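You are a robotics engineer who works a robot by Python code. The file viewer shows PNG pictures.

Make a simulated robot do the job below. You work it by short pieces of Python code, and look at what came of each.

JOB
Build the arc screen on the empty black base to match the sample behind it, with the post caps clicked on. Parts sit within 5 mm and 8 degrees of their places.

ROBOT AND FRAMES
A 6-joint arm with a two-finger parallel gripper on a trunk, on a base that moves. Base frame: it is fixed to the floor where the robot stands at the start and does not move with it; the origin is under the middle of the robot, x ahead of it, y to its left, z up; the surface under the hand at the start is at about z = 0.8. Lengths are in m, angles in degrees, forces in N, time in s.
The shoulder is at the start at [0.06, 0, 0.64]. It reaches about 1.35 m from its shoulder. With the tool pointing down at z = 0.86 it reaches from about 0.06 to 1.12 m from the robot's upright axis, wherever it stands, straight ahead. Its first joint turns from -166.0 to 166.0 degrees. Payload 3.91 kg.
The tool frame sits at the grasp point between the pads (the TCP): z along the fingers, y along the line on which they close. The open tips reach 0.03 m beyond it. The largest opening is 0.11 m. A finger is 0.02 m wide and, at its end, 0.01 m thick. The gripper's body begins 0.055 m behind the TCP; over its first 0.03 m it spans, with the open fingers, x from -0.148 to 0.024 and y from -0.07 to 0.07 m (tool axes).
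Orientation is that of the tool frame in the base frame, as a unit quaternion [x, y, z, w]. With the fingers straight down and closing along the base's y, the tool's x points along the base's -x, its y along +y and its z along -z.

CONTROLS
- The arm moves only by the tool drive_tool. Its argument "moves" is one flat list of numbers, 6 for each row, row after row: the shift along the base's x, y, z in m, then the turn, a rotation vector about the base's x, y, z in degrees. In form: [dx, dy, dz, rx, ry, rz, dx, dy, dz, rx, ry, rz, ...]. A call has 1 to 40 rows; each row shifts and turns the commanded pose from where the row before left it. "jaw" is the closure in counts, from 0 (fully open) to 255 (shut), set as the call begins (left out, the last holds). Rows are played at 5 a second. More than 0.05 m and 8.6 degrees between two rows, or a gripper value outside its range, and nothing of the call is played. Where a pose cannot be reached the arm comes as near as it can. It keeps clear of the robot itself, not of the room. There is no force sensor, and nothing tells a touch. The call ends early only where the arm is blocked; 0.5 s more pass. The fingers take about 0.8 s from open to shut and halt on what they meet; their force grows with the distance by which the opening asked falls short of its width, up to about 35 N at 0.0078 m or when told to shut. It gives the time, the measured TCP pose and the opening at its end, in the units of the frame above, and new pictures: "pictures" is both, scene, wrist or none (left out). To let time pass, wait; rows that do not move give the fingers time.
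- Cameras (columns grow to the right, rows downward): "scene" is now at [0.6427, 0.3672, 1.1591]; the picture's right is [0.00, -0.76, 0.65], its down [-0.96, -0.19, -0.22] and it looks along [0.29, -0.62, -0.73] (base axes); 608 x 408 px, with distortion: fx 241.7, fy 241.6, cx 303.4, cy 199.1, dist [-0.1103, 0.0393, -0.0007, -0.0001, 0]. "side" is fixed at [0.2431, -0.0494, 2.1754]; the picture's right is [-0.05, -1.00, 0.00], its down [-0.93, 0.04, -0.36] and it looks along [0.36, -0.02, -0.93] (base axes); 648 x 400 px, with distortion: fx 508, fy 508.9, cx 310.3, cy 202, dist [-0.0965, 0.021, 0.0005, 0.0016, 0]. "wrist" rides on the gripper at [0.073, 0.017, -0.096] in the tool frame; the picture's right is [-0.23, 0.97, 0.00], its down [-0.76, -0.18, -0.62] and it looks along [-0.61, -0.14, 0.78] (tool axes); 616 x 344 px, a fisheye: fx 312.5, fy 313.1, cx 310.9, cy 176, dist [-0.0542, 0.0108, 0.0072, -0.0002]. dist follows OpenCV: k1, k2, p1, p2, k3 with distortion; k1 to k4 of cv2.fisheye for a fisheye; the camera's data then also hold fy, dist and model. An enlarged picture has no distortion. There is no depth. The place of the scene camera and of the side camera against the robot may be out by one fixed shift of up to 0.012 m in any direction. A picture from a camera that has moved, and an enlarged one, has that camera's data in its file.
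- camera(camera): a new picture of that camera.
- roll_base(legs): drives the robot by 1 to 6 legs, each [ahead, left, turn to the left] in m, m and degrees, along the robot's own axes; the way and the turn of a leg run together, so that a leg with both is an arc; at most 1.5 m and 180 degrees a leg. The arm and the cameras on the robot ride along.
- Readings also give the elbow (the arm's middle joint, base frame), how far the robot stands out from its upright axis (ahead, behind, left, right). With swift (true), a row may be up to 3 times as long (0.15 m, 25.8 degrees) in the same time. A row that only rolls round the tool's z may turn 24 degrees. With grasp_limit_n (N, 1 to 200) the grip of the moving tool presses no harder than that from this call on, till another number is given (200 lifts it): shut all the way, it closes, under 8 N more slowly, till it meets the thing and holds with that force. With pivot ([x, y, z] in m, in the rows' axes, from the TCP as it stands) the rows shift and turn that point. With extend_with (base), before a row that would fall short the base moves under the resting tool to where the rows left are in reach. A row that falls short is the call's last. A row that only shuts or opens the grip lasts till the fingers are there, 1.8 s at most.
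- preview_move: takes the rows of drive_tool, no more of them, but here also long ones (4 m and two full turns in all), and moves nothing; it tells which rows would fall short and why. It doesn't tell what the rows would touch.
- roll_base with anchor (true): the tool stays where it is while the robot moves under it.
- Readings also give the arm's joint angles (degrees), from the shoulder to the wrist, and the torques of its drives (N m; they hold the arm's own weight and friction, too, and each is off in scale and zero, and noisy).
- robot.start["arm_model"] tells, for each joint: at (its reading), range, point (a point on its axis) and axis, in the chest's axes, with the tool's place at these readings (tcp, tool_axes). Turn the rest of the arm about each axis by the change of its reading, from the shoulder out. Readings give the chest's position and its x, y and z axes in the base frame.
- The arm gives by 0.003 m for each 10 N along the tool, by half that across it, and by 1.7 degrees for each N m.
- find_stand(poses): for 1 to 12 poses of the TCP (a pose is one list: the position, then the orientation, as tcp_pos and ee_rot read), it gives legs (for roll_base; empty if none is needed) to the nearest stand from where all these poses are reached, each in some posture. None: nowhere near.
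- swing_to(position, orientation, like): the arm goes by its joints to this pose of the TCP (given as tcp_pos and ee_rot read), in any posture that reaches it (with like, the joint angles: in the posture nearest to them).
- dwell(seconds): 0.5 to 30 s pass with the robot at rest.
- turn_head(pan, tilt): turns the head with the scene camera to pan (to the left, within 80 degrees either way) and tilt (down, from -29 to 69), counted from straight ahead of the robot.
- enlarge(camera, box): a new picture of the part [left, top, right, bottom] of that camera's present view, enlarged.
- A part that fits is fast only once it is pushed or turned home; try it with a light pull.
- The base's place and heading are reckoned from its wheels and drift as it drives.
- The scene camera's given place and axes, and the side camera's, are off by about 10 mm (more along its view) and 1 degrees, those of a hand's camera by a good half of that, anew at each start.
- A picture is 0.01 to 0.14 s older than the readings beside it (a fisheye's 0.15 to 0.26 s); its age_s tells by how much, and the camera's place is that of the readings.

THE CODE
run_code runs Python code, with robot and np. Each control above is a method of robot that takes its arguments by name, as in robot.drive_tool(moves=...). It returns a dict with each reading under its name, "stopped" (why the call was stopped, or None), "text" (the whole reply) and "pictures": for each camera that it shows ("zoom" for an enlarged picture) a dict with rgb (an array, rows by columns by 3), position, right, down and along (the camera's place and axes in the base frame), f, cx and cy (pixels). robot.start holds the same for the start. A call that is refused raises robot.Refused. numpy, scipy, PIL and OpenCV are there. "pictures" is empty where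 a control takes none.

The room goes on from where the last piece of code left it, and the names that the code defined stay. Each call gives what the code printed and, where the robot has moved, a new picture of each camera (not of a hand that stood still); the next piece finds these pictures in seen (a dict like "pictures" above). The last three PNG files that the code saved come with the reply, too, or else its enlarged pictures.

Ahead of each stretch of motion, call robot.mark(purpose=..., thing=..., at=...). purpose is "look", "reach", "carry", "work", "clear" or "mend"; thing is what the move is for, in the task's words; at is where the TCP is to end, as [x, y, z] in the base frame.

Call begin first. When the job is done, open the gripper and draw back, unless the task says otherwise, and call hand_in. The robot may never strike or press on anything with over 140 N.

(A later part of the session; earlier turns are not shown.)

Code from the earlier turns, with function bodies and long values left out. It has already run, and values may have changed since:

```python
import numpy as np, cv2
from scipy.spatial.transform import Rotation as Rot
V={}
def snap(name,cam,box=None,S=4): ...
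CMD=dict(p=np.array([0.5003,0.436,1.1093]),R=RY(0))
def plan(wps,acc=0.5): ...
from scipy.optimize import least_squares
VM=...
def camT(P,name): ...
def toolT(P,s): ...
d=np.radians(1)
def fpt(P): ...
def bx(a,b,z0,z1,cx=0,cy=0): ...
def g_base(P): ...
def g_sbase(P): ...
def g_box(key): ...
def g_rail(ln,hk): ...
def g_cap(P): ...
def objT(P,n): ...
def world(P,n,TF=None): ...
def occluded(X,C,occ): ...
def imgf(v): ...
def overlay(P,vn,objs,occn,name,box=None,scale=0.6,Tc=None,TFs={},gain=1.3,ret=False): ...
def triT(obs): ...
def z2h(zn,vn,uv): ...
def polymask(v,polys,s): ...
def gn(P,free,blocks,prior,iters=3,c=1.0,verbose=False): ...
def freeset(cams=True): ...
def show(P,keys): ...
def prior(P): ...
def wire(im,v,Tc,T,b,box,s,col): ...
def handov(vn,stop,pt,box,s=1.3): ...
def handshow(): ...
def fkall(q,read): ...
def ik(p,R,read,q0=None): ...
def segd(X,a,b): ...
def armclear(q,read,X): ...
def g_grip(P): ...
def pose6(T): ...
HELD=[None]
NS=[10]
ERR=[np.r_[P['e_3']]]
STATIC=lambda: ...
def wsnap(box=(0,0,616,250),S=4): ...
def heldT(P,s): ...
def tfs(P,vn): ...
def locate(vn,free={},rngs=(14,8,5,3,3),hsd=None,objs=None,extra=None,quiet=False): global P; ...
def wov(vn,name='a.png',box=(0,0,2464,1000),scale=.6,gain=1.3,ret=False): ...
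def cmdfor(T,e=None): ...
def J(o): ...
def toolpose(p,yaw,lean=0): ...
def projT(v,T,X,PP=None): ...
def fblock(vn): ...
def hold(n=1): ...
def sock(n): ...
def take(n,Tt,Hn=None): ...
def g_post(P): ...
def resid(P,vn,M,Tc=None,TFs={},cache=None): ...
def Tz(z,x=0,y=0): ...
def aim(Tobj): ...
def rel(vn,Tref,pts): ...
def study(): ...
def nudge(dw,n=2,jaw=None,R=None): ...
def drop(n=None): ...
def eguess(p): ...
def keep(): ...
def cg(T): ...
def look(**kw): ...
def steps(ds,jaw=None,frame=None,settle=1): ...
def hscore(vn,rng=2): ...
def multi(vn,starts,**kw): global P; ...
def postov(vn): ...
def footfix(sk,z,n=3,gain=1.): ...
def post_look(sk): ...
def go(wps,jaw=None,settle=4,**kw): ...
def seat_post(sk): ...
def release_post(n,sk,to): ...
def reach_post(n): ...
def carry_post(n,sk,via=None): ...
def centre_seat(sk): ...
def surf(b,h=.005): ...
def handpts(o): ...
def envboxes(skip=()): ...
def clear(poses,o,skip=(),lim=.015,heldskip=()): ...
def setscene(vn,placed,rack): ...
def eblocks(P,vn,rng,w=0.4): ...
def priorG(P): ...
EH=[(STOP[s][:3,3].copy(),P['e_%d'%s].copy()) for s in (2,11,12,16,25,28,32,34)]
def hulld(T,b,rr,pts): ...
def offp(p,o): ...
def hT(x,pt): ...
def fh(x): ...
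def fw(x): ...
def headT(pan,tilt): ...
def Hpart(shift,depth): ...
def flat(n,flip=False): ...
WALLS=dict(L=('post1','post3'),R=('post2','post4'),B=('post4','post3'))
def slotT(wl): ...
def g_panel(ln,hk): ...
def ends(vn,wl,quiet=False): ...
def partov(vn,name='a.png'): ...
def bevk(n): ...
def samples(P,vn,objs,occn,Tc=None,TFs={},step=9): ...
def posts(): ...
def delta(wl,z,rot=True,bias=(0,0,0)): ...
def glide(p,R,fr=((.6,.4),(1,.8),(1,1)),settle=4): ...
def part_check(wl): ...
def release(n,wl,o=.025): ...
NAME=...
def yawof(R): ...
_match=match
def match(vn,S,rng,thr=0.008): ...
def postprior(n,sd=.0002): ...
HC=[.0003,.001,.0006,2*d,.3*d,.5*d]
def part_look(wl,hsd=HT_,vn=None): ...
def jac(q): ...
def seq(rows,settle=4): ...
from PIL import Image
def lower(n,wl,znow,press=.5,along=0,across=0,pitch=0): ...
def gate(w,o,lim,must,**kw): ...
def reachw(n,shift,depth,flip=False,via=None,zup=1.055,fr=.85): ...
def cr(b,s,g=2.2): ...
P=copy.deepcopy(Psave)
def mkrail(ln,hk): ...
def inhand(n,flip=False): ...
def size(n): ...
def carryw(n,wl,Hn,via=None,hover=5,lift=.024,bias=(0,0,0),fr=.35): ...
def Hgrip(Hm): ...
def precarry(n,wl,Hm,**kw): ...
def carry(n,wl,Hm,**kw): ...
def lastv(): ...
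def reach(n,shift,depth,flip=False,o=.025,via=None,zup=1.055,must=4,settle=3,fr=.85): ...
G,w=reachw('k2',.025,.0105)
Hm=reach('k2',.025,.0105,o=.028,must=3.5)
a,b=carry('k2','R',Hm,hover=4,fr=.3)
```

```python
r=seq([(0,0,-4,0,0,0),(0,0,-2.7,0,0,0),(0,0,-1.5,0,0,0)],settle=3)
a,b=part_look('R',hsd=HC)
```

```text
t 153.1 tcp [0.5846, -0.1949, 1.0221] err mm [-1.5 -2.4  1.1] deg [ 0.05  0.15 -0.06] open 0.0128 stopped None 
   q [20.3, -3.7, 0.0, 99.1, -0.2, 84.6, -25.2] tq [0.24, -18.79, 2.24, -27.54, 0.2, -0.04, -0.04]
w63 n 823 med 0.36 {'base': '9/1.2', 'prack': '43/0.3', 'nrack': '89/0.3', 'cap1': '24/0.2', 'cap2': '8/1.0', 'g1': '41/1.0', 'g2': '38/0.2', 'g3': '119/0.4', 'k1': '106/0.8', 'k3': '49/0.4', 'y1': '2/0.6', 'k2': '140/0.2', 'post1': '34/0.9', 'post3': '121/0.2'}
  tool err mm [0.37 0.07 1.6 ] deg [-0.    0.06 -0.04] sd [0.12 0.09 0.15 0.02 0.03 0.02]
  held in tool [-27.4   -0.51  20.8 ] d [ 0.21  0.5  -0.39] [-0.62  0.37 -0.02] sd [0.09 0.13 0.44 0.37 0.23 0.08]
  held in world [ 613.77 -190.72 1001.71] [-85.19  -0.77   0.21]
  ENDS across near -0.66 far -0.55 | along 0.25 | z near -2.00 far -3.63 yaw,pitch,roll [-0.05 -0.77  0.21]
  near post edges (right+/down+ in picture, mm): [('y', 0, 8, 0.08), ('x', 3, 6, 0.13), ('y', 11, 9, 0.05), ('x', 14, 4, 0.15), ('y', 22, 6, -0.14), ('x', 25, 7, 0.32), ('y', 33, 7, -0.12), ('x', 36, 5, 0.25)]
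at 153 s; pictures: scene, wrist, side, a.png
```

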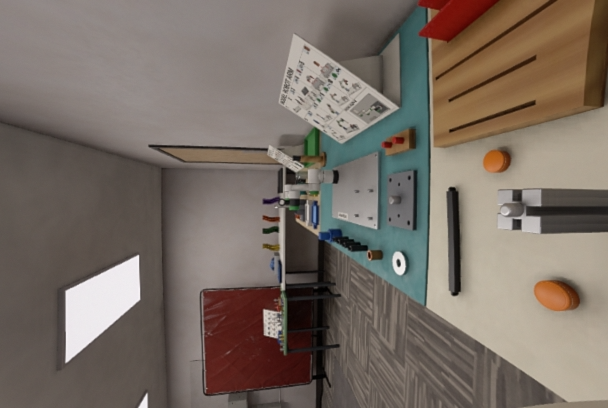

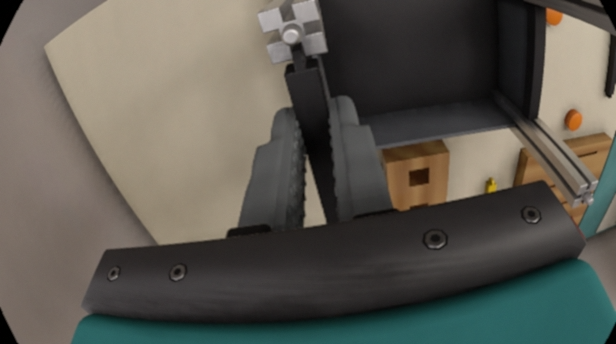

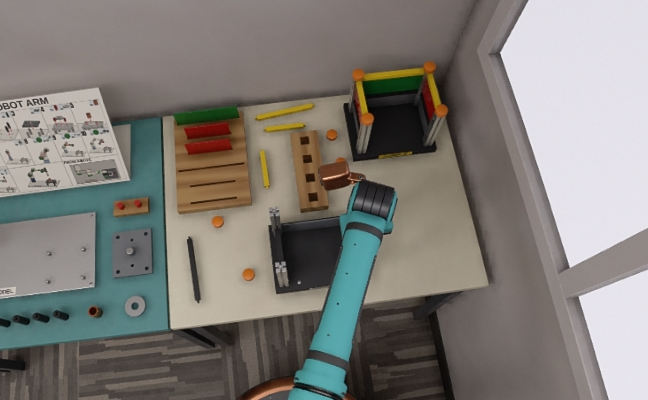

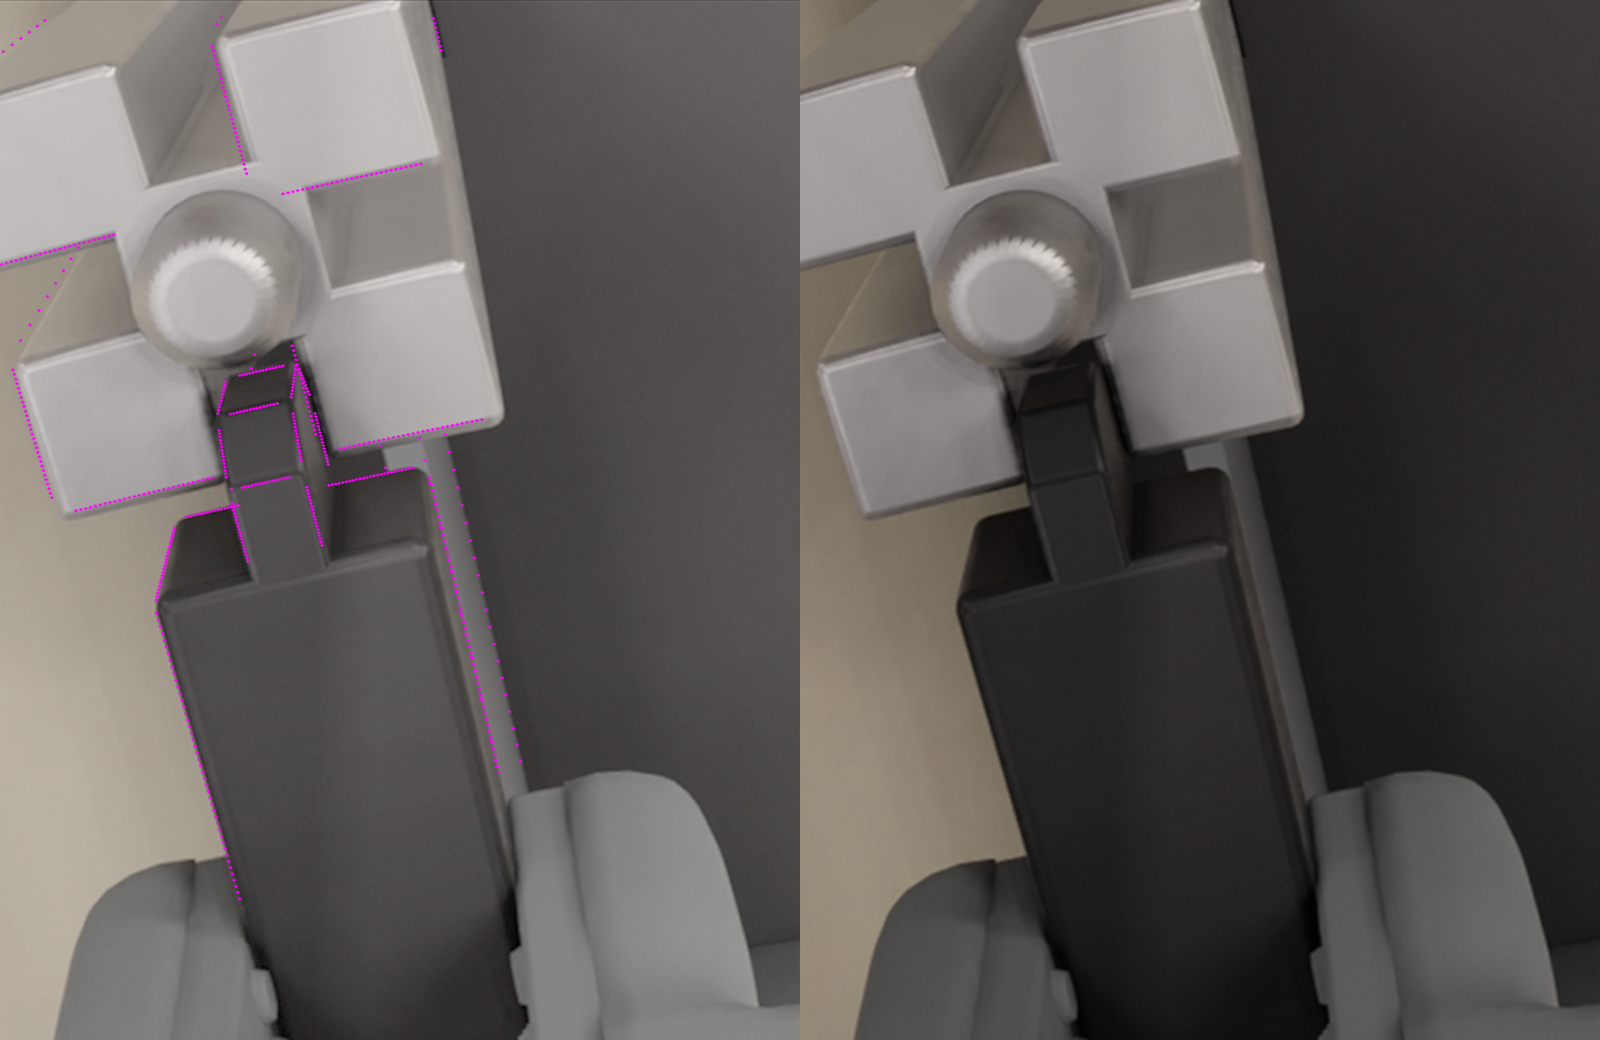

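```python
P['h']=np.r_[np.array([.16,.38,-.02])/1000,np.radians([-.05,.3,.03])];a,b=ends(lastv(),'R');keep()
a,b=lower('k2','R',(a[2]+b[2])/2,press=.8,across=.4,along=-.3)
```

```text
ENDS across near -0.64 far -0.64 | along 0.26 | z near -2.24 far -2.66 yaw,pitch,roll [ 0.   -0.2   0.13]
   clear {'rail-post2': (6.5, 0.79), 'body-post2': (4.5, 1.0), 'fing-g2': (4.5, 1.0)}
t 155.6 tcp [0.5839, -0.1965, 0.916] err mm [-1.9 -3.5  2.4] deg [ 0.06  0.03 -0.06] open 0.0128 stopped None 
   q [20.5, -2.6, 0.0, 109.2, -0.1, 73.4, -25.4] tq [0.51, -18.64, 1.84, -26.85, 0.03, -0.2, 0.07]
w64 n 364 med 0.52 {'base': '22/1.5', 'nrack': '5/1.3', 'cap1': '1/0.4', 'g1': '49/0.3', 'g3': '38/0.3', 'k1': '63/1.0', 'post1': '24/0.2', 'post2': '129/0.5', 'post3': '33/0.3'}
  tool err mm [-0.74 -0.27  1.84] deg [-0.1  -0.16 -0.15] sd [0.04 0.02 0.04 0.02 0.02 0.03]
  held in tool [-27.27  -0.46  20.43] d [ 0.16  0.38 -0.02] [-0.05  0.3   0.03] sd [0.2  0.2  0.2  0.15 0.1  0.15]
  held in world [ 612.35 -191.53  895.07] [-85.24   0.01   0.02]
  ENDS across near 0.01 far 0.24 | along -1.04 | z near -109.47 far -109.45 yaw,pitch,roll [-0.11  0.01  0.02]
   aim z -109.3
at 156 s; pictures: scene, wrist, side, a.png
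```

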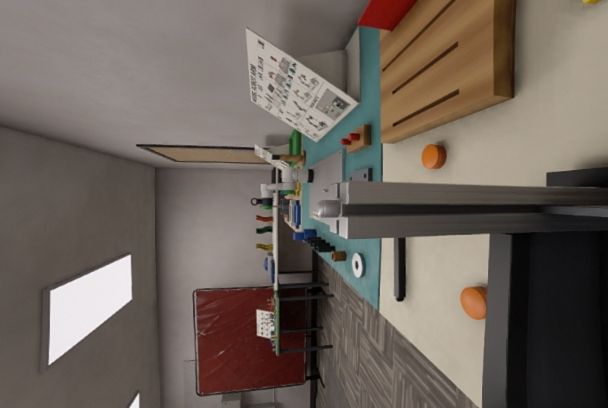

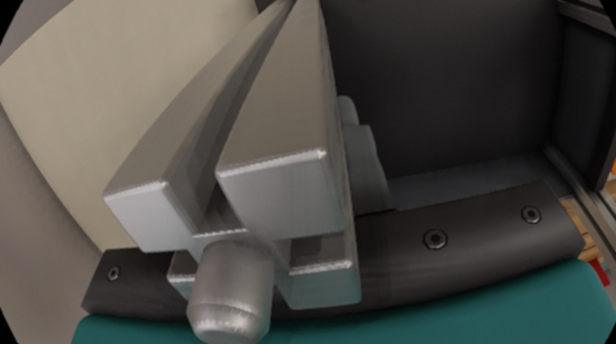

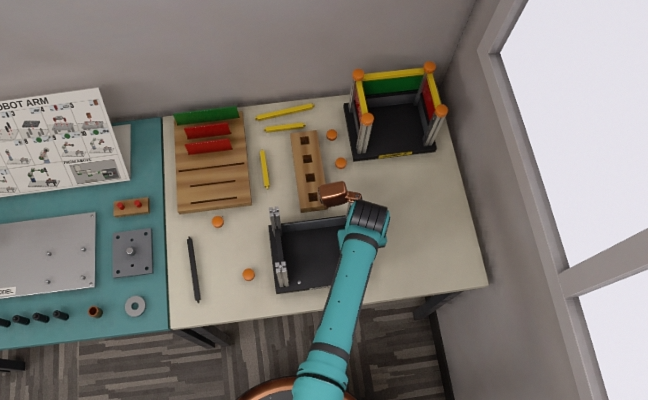

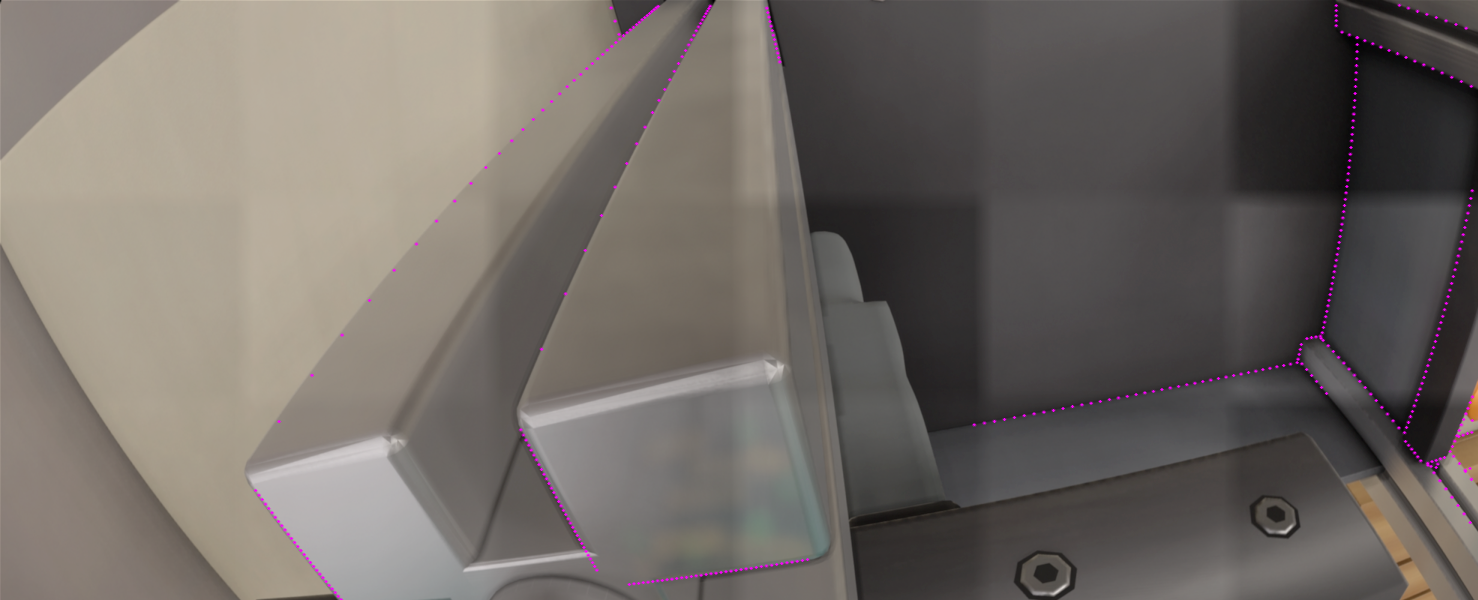

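```python
release('k2','R',o=.028)
G,w=reachw('k3',.054,.0105,fr=.7);print(len(plan(w)),clear(plan(w),.028,lim=.025,skip=('k3',)))
Hm=reach('k3',.054,.0105,o=.028,must=3.5,fr=.7)
precarry('k3','B',Hm,fr=.3)
```

```text
t 156.2 tcp [0.5838, -0.1962, 0.9157] err mm [-2.  -3.2  2.1] deg [ 0.06  0.03 -0.06] open 0.0278 stopped None 
   q [20.5, -2.6, 0.0, 109.2, -0.1, 73.4, -25.4] tq [0.3, -20.35, 1.92, -27.16, 0.11, -0.06, 0.03]
21 {'head-post4': (15.9, 0.0), 'wcam-post2': (22.2, 0.0), 'rail-post2': (6.5, 0.04), 'body-post2': (4.5, 0.0), 'wbrk-post2': (20.6, 0.0), 'fing-post2': (15.5, 0.06), 'fing-g2': (11.6, 0.0), 'fing-k2': (6.4, 0.0), 'fing-table': (1.8, 1.0)}
   clear {'rail-post2': (6.5, 0.04), 'body-post2': (4.5, 0.0), 'fing-g2': (11.6, 0.0), 'fing-k2': (6.4, 0.0), 'fing-table': (1.8, 1.0)}
Traceback (most recent call last):
  File "code94", line 3, in <module>
    Hm=reach('k3',.054,.0105,o=.028,must=3.5,fr=.7)
  File "code90", line 4, in reach
    gate(w,o,.012,must,skip=(n,))
    ~~~~^^^^^^^^^^^^^^^^^^^^^^^^^
  File "code80", line 4, in gate
    assert not bad,bad
           ^^^^^^^
AssertionError: {'fing-table': (1.8, 1.0)}
at 156 s; pictures: scene, wrist, side
```

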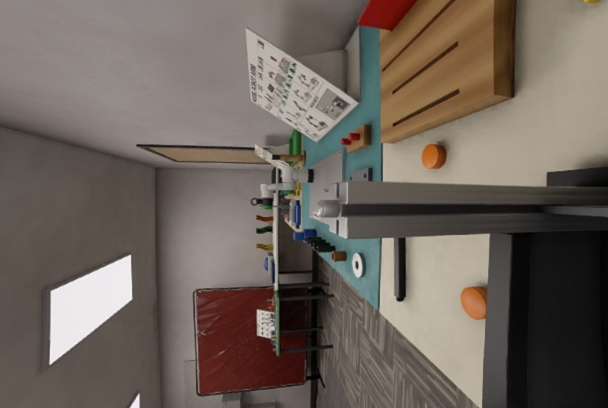

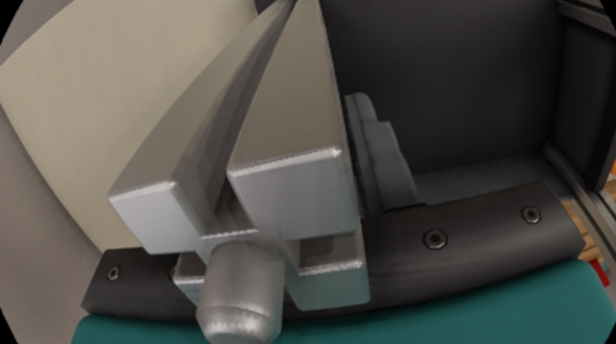

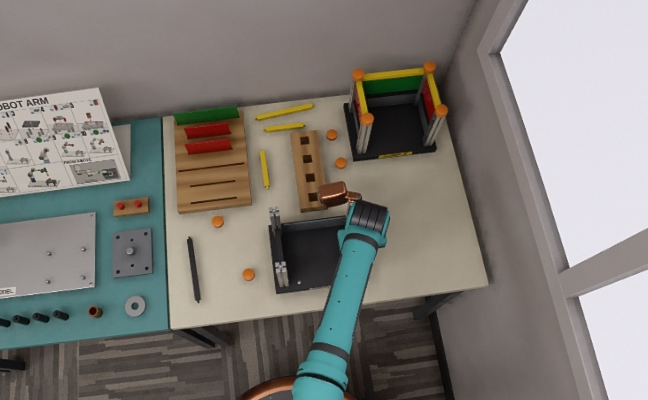

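```python
def gate(w,o,lim,must,**kw):
    cl=clear(plan(w),o,lim=lim,**kw);print('   clear',cl)
    bad={k:v for k,v in cl.items() if v[0]<(min(must,1.2) if k=='fing-table' else must)}
    assert not bad,bad
Hm=reach('k3',.054,.0103,o=.028,must=3.5,fr=.7)
precarry('k3','B',Hm,fr=.3)
```

```text
clear {'rail-post2': (6.5, 0.04), 'body-post2': (4.5, 0.0), 'fing-g2': (11.6, 0.0), 'fing-k2': (6.4, 0.0), 'fing-table': (2.0, 1.0)}
t 161.9 tcp [0.5233, 0.2363, 0.8311] err mm [-1.6 -3.5  1. ] deg [-0.16 -0.06  0.14] open 0.0278 stopped None 
   q [-27.2, -4.0, 0.0, 119.7, -0.4, 64.4, 17.6] tq [0.94, -18.72, 1.89, -26.17, 0.21, -0.21, -0.12]
w65 n 240 med 0.61 {'base': '76/1.1', 'cap2': '34/1.1', 'g1': '30/0.6', 'k3': '97/0.4', 'post1': '3/0.6'}
  tool err mm [-3.19 -1.07  4.86] deg [0.68 0.27 0.7 ] sd [0.6  0.29 0.42 0.09 0.14 0.16]
o_k3 [576.74 248.36 811.2 ] [-80.37   0.     0.  ]
   part in tool [-55.92  -0.45  23.57] yaw -0.57
22 {'fing-table': (2.0, 0.0), 'held-post3': (1.5, 1.0), 'held-post4': (2.5, 1.0)}
at 162 s; pictures: scene, wrist, side, a.png
```

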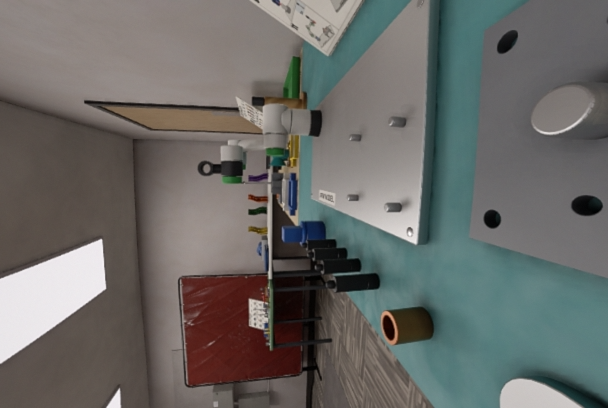

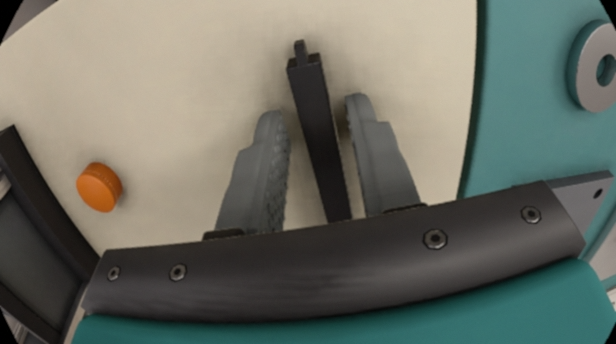

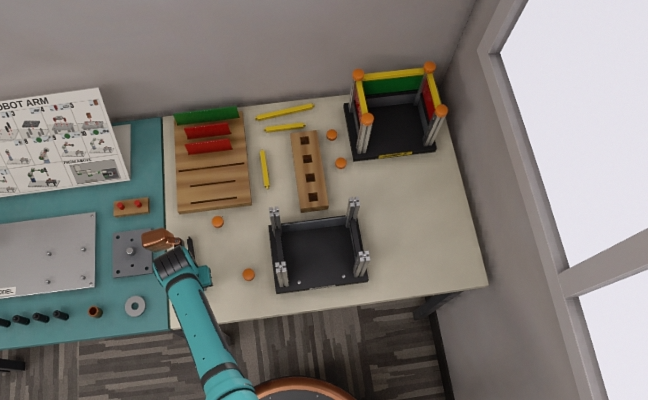

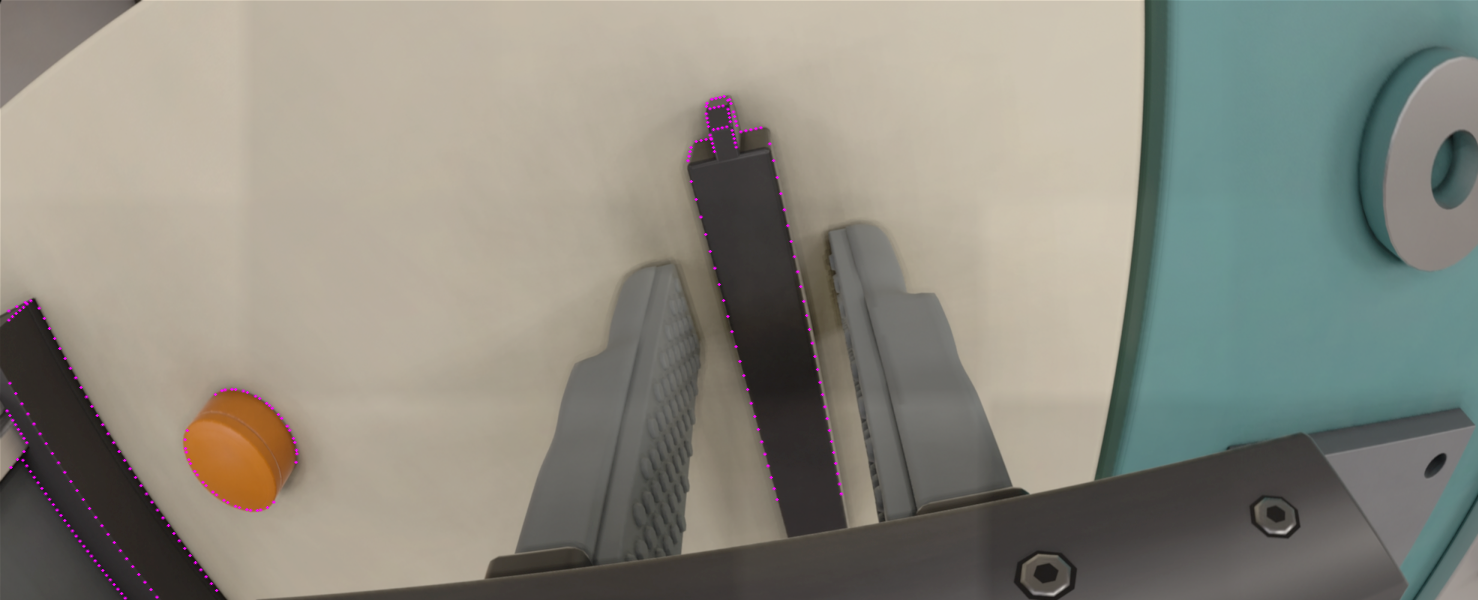

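```python
EH.pop();e=eguess(CMD['p']);P['o_k3'][[0,1,3]]=[.57738,.24839,np.radians(-80.4)]
ek='e_%d'%NS[0];P[ek]=e.copy();print(e[:3]*1000,np.degrees(e[3:]))
locate(lastv(),free={'o_k3':[0,1,3]},rngs=(10,6,4,3,3),extra=lambda P:np.r_[(P[ek][2]-.0005)/.00003,(P[ek][3:5]-e[3:5])/(.02*d)])
Hm=inhand('k3')
Image.fromarray(wov(lastv(),box=(1060,100,1460,520),scale=2.4,gain=1.8,ret=True)).save('a.png')
```

```text
[-0.8034 -0.3775  0.7804] [ 0.1873 -0.0314  0.092 ]
w65 n 234 med 0.79 {'base': '66/1.6', 'cap2': '39/0.7', 'g1': '29/1.7', 'k3': '97/0.5', 'post1': '3/0.0'}
  tool err mm [ 0.38 -3.53  0.51] deg [ 0.17 -0.04 -0.01] sd [0.44 0.17 0.03 0.02 0.02 0.14]
o_k3 [579.33 245.49 811.2 ] [-81.08   0.     0.  ]
   part in tool [-54.8    0.23  19.43] yaw -0.57
at 162 s; pictures: a.png
```

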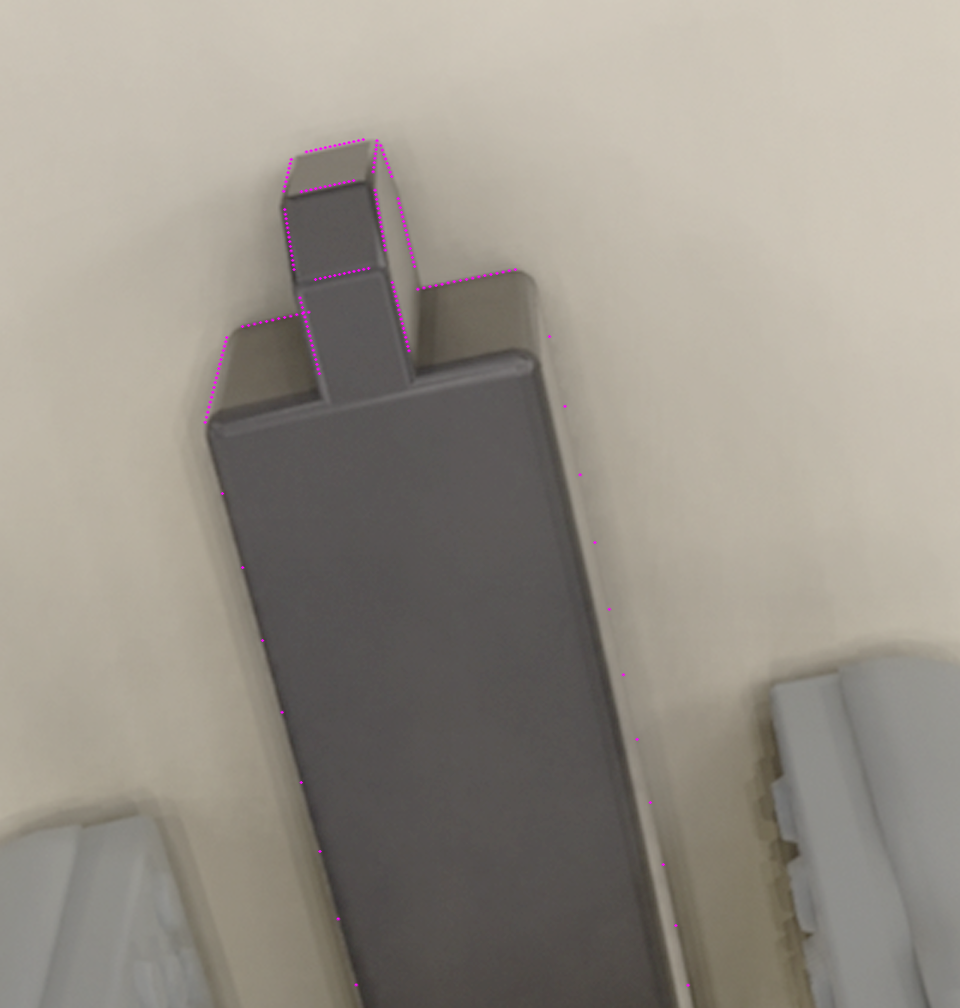

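```python
a,b=carry('k3','B',Hm,hover=6.5,fr=.3)
print([(np.round(q*1000).tolist(),(e[:3]*1000).round(2).tolist()) for q,e in EH if np.linalg.norm(q-CMD['p'])<.12])
```

```text
t 162.4 tcp [0.5234, 0.2353, 0.8308] err mm [-1.5 -4.5  0.7] deg [-0.28  0.04  0.14] open 0.0129 stopped None 
   q [-27.2, -3.9, 0.0, 119.6, -0.4, 64.4, 17.6] tq [0.33, -17.2, 2.09, -25.8, 0.02, -0.15, -0.06]
   clear {'fing-table': (2.0, 0.0), 'held-post3': (1.5, 1.0), 'held-post4': (2.4, 1.0)}
t 168.2 tcp [0.6777, -0.1419, 1.0318] err mm [-1.2 -1.9  1.7] deg [ 0.06 -0.3  -0.05] open 0.0129 stopped None 
   q [13.1, 3.3, 0.0, 90.5, 0.1, 85.9, -108.0] tq [0.28, -26.74, 1.96, -27.45, 0.18, 0.04, 0.03]
w66 n 1185 med 0.47 {'base': '49/0.5', 'sbase': '103/0.9', 'prack': '227/0.4', 'nrack': '65/0.3', 'cap3': '24/0.4', 'cap4': '24/0.7', 'g1': '25/0.6', 'g3': '30/1.7', 'k1': '34/0.4', 'k2': '13/1.6', 'y1': '101/0.4', 'y2': '97/0.4', 'y3': '159/0.5', 'k3': '126/0.3', 'post1': '63/0.2', 'post2': '45/0.8'}
  tool err mm [ 0.25 -2.36  1.16] deg [ 0.2  -0.1   0.02] sd [0.12 0.09 0.1  0.03 0.02 0.01]
  held in tool [-54.96  -0.06  19.52] d [-0.24  0.16 -0.1 ] [0.   0.23 0.28] sd [0.1  0.12 0.36 0.36 0.33 0.07]
  held in world [ 674.45  -87.51 1011.88] [5.29 0.14 0.09]
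  ENDS across near 0.33 far -0.99 | along -1.62 | z near 7.12 far 7.57 yaw,pitch,roll [0.42 0.14 0.09]
  near post edges (right+/down+ in picture, mm): [('x', 22, 6, 0.34), ('y', 23, 8, 0.11), ('y', 34, 6, -0.05)]
[([765.0, -83.0, 1090.0], [-0.04, -0.15, -0.99]), ([761.0, -89.0, 973.0], [0.21, 1.14, -0.95]), ([682.0, -186.0, 992.0], [0.38, 0.21, 0.37]), ([680.0, -125.0, 1075.0], [-0.09, 0.17, 0.66]), ([587.0, -193.0, 1071.0], [0.73, -1.14, -0.78]), ([678.0, -139.0, 1069.0], [0.02, -1.35, 0.29]), ([586.0, -193.0, 1021.0], [0.37, 0.07, 1.6])]
at 168 s; pictures: scene, wrist, side, a.png
```

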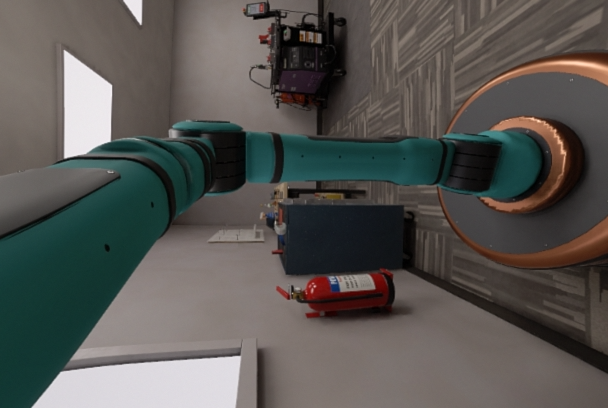

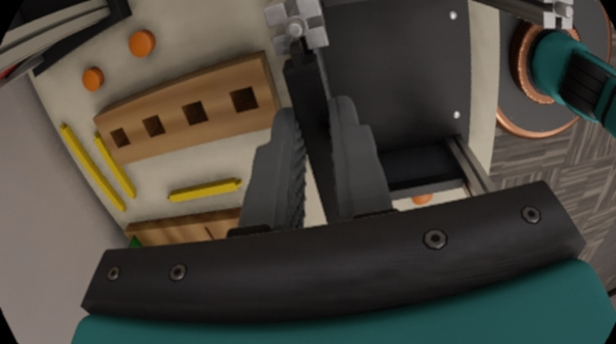

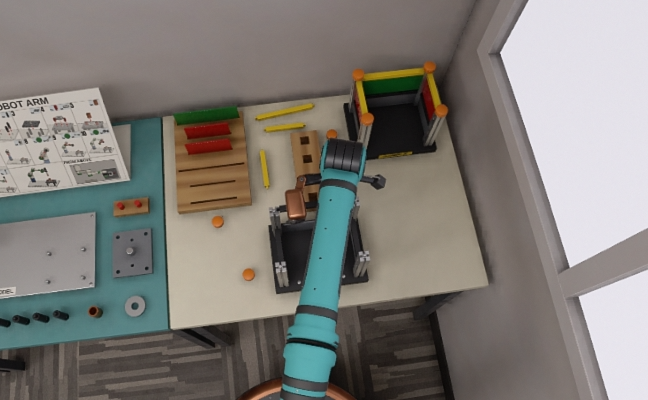

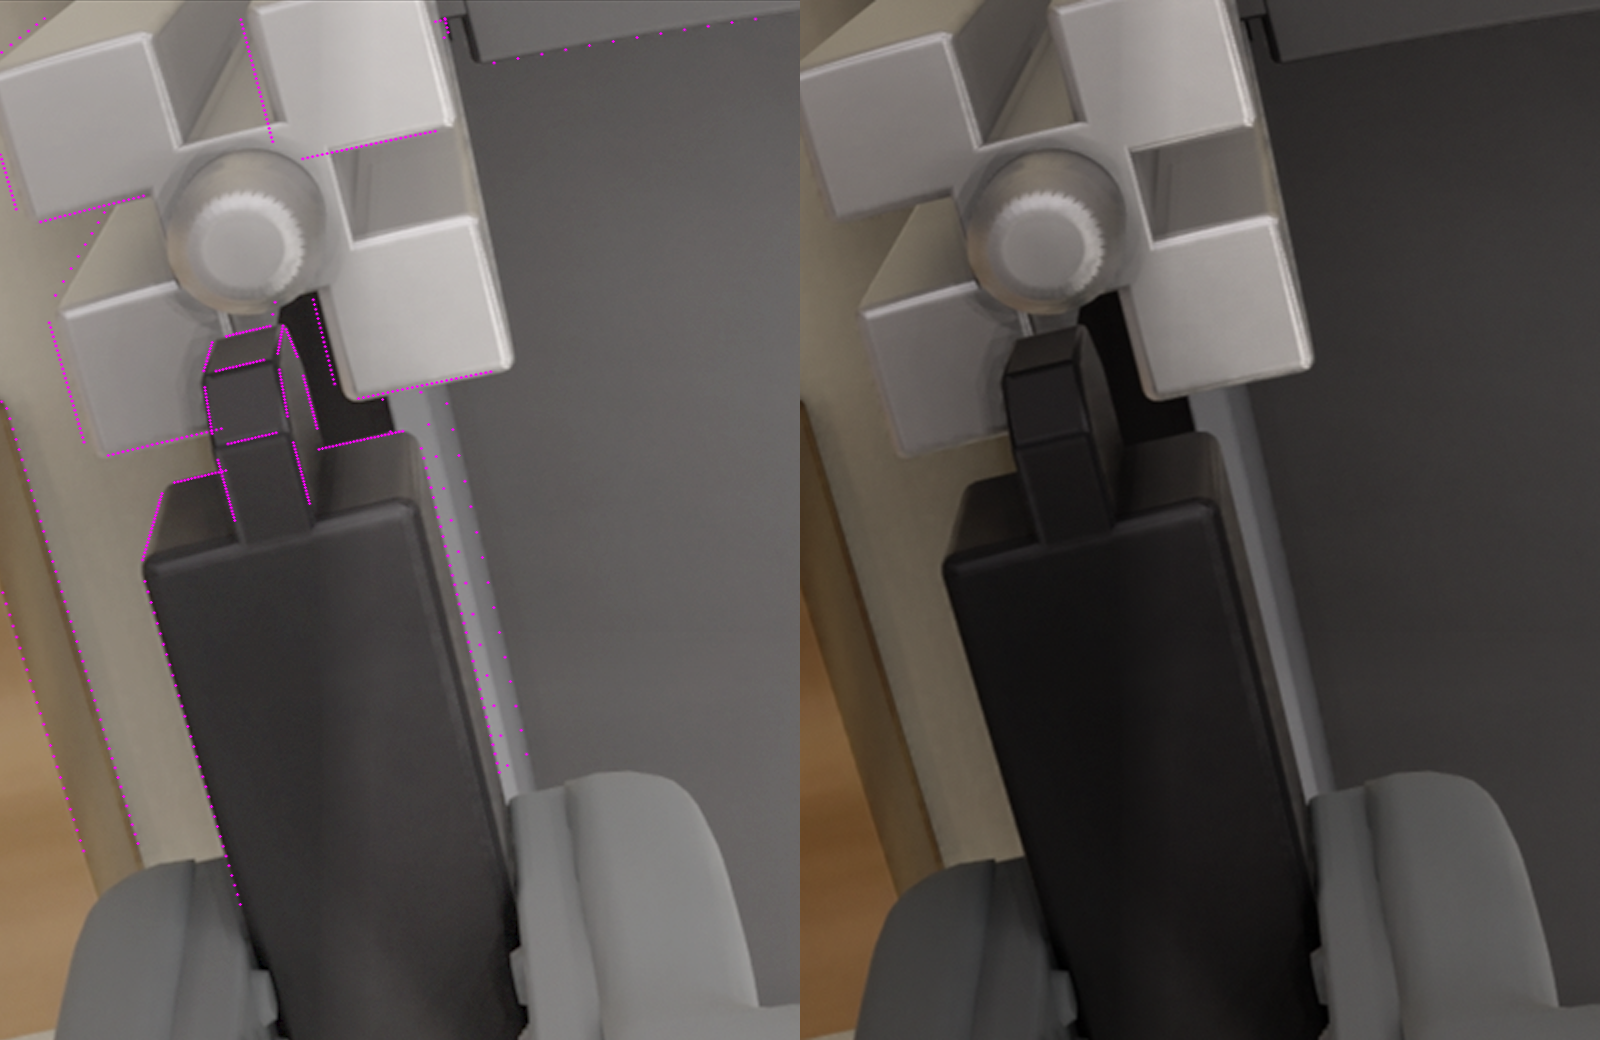

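```python
p,R=delta('B',1.3,bias=(-.25,-1.1,0));print((p-CMD['p'])*1000,np.degrees((R*CMD['R'].inv()).as_rotvec()))
r=glide(p,Rot.from_rotvec([0,0,-.05*d])*R)
a,b=part_look('B')
```

```text
[-0.461   0.5119 -6.0465] [ 0.      0.     -0.4166]
t 169.6 tcp [0.6766, -0.1418, 1.0255] err mm [-1.8 -2.4  1.4] deg [ 0.13 -0.05 -0.07] open 0.0129 stopped None 
   q [13.0, 3.2, 0.0, 91.2, 0.1, 85.3, -107.5] tq [0.15, -26.13, 2.16, -27.45, 0.18, 0.03, -0.06]
w67 n 1167 med 0.45 {'base': '48/0.6', 'sbase': '105/0.9', 'prack': '227/0.3', 'nrack': '65/0.3', 'cap3': '24/0.4', 'cap4': '24/0.8', 'g1': '25/0.5', 'g3': '30/1.8', 'k1': '27/0.6', 'k2': '10/1.4', 'y1': '102/0.3', 'y2': '98/0.4', 'y3': '159/0.5', 'k3': '126/0.3', 'post1': '60/0.3', 'post2': '37/0.7'}
  tool err mm [ 0.15 -0.7   0.47] deg [ 0.18 -0.03 -0.03] sd [0.11 0.08 0.1  0.02 0.02 0.01]
  held in tool [-54.95  -0.08  19.54] d [-0.22  0.15 -0.11] [-0.    0.23  0.27] sd [0.07 0.07 0.18 0.13 0.09 0.05]
  held in world [ 674.38  -85.3  1005.12] [4.76 0.13 0.16]
  ENDS across near -0.42 far -0.05 | along 0.58 | z near 0.38 far 0.79 yaw,pitch,roll [-0.11  0.13  0.16]
  near post edges (right+/down+ in picture, mm): [('x', 22, 6, -0.15), ('y', 23, 8, 0.15), ('y', 34, 6, 0.02)]
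at 170 s; pictures: scene, wrist, side, a.png
```

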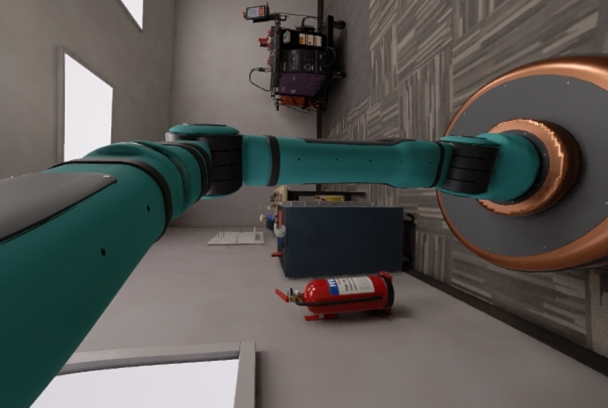

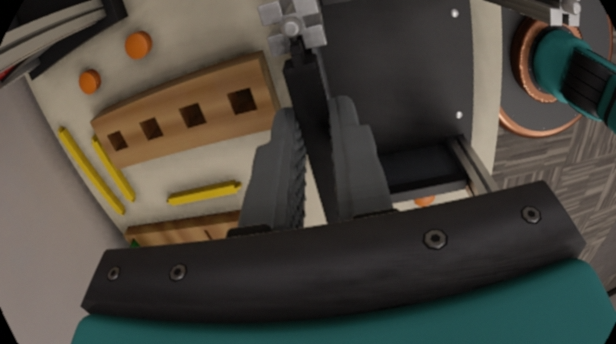

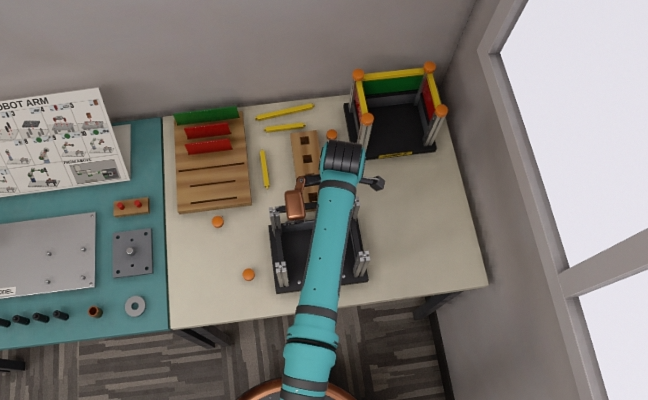

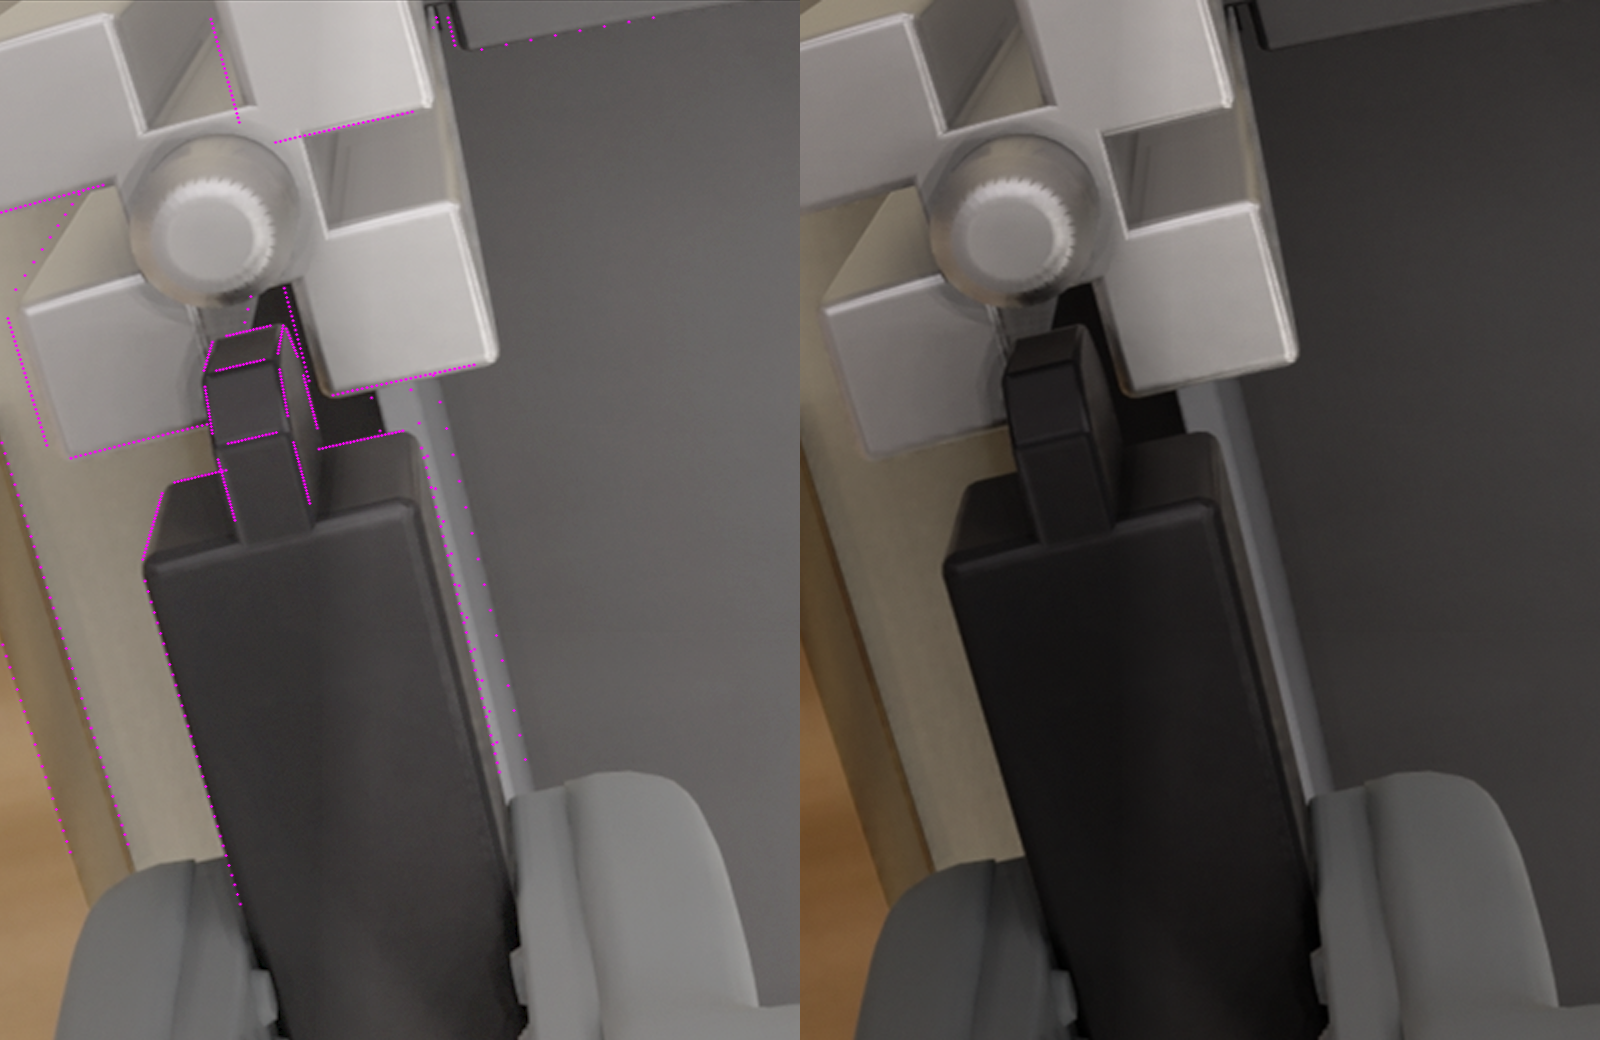

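```python
z=robot.enlarge(camera='side',box=[262,196,302,226])['pictures']['zoom']['rgb'];print(z.shape);Image.fromarray(np.clip(z*1.5,0,255).astype(np.uint8)).resize((1296,972),Image.BICUBIC).save('a.png')
```

```text
(398, 648, 3)
at 170 s; pictures: a.png
```

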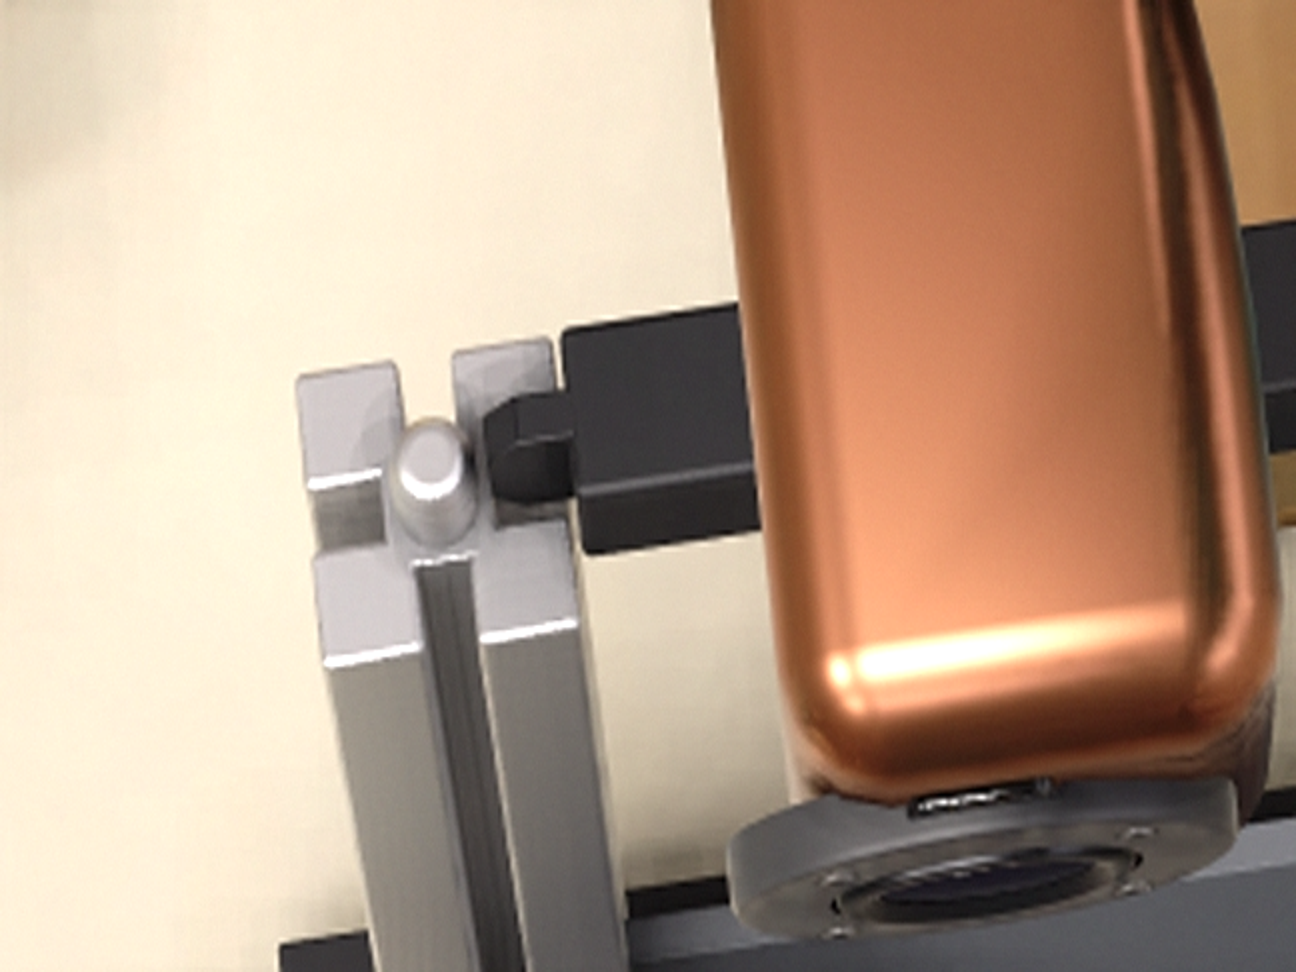

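```python
def sidefar(wl='B',box=(255,190,310,235),S=8,show=True):
    global P
    n=HELD[0];far=WALLS[wl][1];vn='sf';snap(vn,'side',list(box),S);VM[vn]=('side',None);V[vn]['held']=None
    Tc=camT(P,'side0');Th=heldT(P,NS[0]);Tp=objT(P,far);occ=[n,far,'grip'];res={}
    TF={n:Th.copy(),far:Tp.copy(),'grip':toolT(P,NS[0])}
    for k in (far,n):
        for rng in (6,4,3,3):
            Sx=samples(P,vn,[k],occ,Tc=Tc,TFs=TF,step=2.5)[k];X=world(P,k,TF[k])[0];X=X[Sx['I'],0]+Sx['t'][:,None]*(X[Sx['I'],1]-X[Sx['I'],0])
            m=(np.linalg.norm(X[:,:2]-Tp[:2,3],axis=1)<.027)&(X[:,2]>Tp[2,3]-.02)
            M=_match(vn,{k:{a:b[m] for a,b in Sx.items()}},rng,.03)
            def f(x):
                T=TF[k].copy();T[:2,3]+=x/1000;return resid(P,vn,M,Tc=Tc,TFs={k:T})
            s=least_squares(f,np.zeros(2),loss='soft_l1',f_scale=.5,diff_step=None,x_scale=1);TF[k][:2,3]+=s.x/1000
        res[k]=(TF[k][:2,3]-(Th if k==n else Tp)[:2,3])*1000;print('  ',k,'side shift',res[k].round(2),len(s.fun),np.median(np.abs(s.fun)).round(2))
    dlt=(res[n]-res[far])@slotT(wl)[:2,:2];a,b=ends(lastv(),wl,quiet=True);print('   far end by side camera: across %.2f along %.2f (wrist estimate %.2f %.2f)'%(b[0]+dlt[0],(a[1]+b[1])/2+dlt[1],b[0],(a[1]+b[1])/2))
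    u=projT(V[vn],Tc,Tp[None,:3,3],P)[0]
    if show: overlay(P,vn,[n,far],occ,'a.png',[u[0]-70,u[1]-80,u[0]+130,u[1]+70],6,Tc=Tc,TFs=TF,gain=1.6)
    return b[0]+dlt[0]
from scipy.optimize import least_squares
sidefar()
```

```text
post3 side shift [-0.32 -0.27] 85 0.41
   k3 side shift [-0.19  0.18] 59 0.14
   far end by side camera: across 0.12 along 1.01 (wrist estimate -0.05 0.58)
at 170 s; pictures: a.png
```

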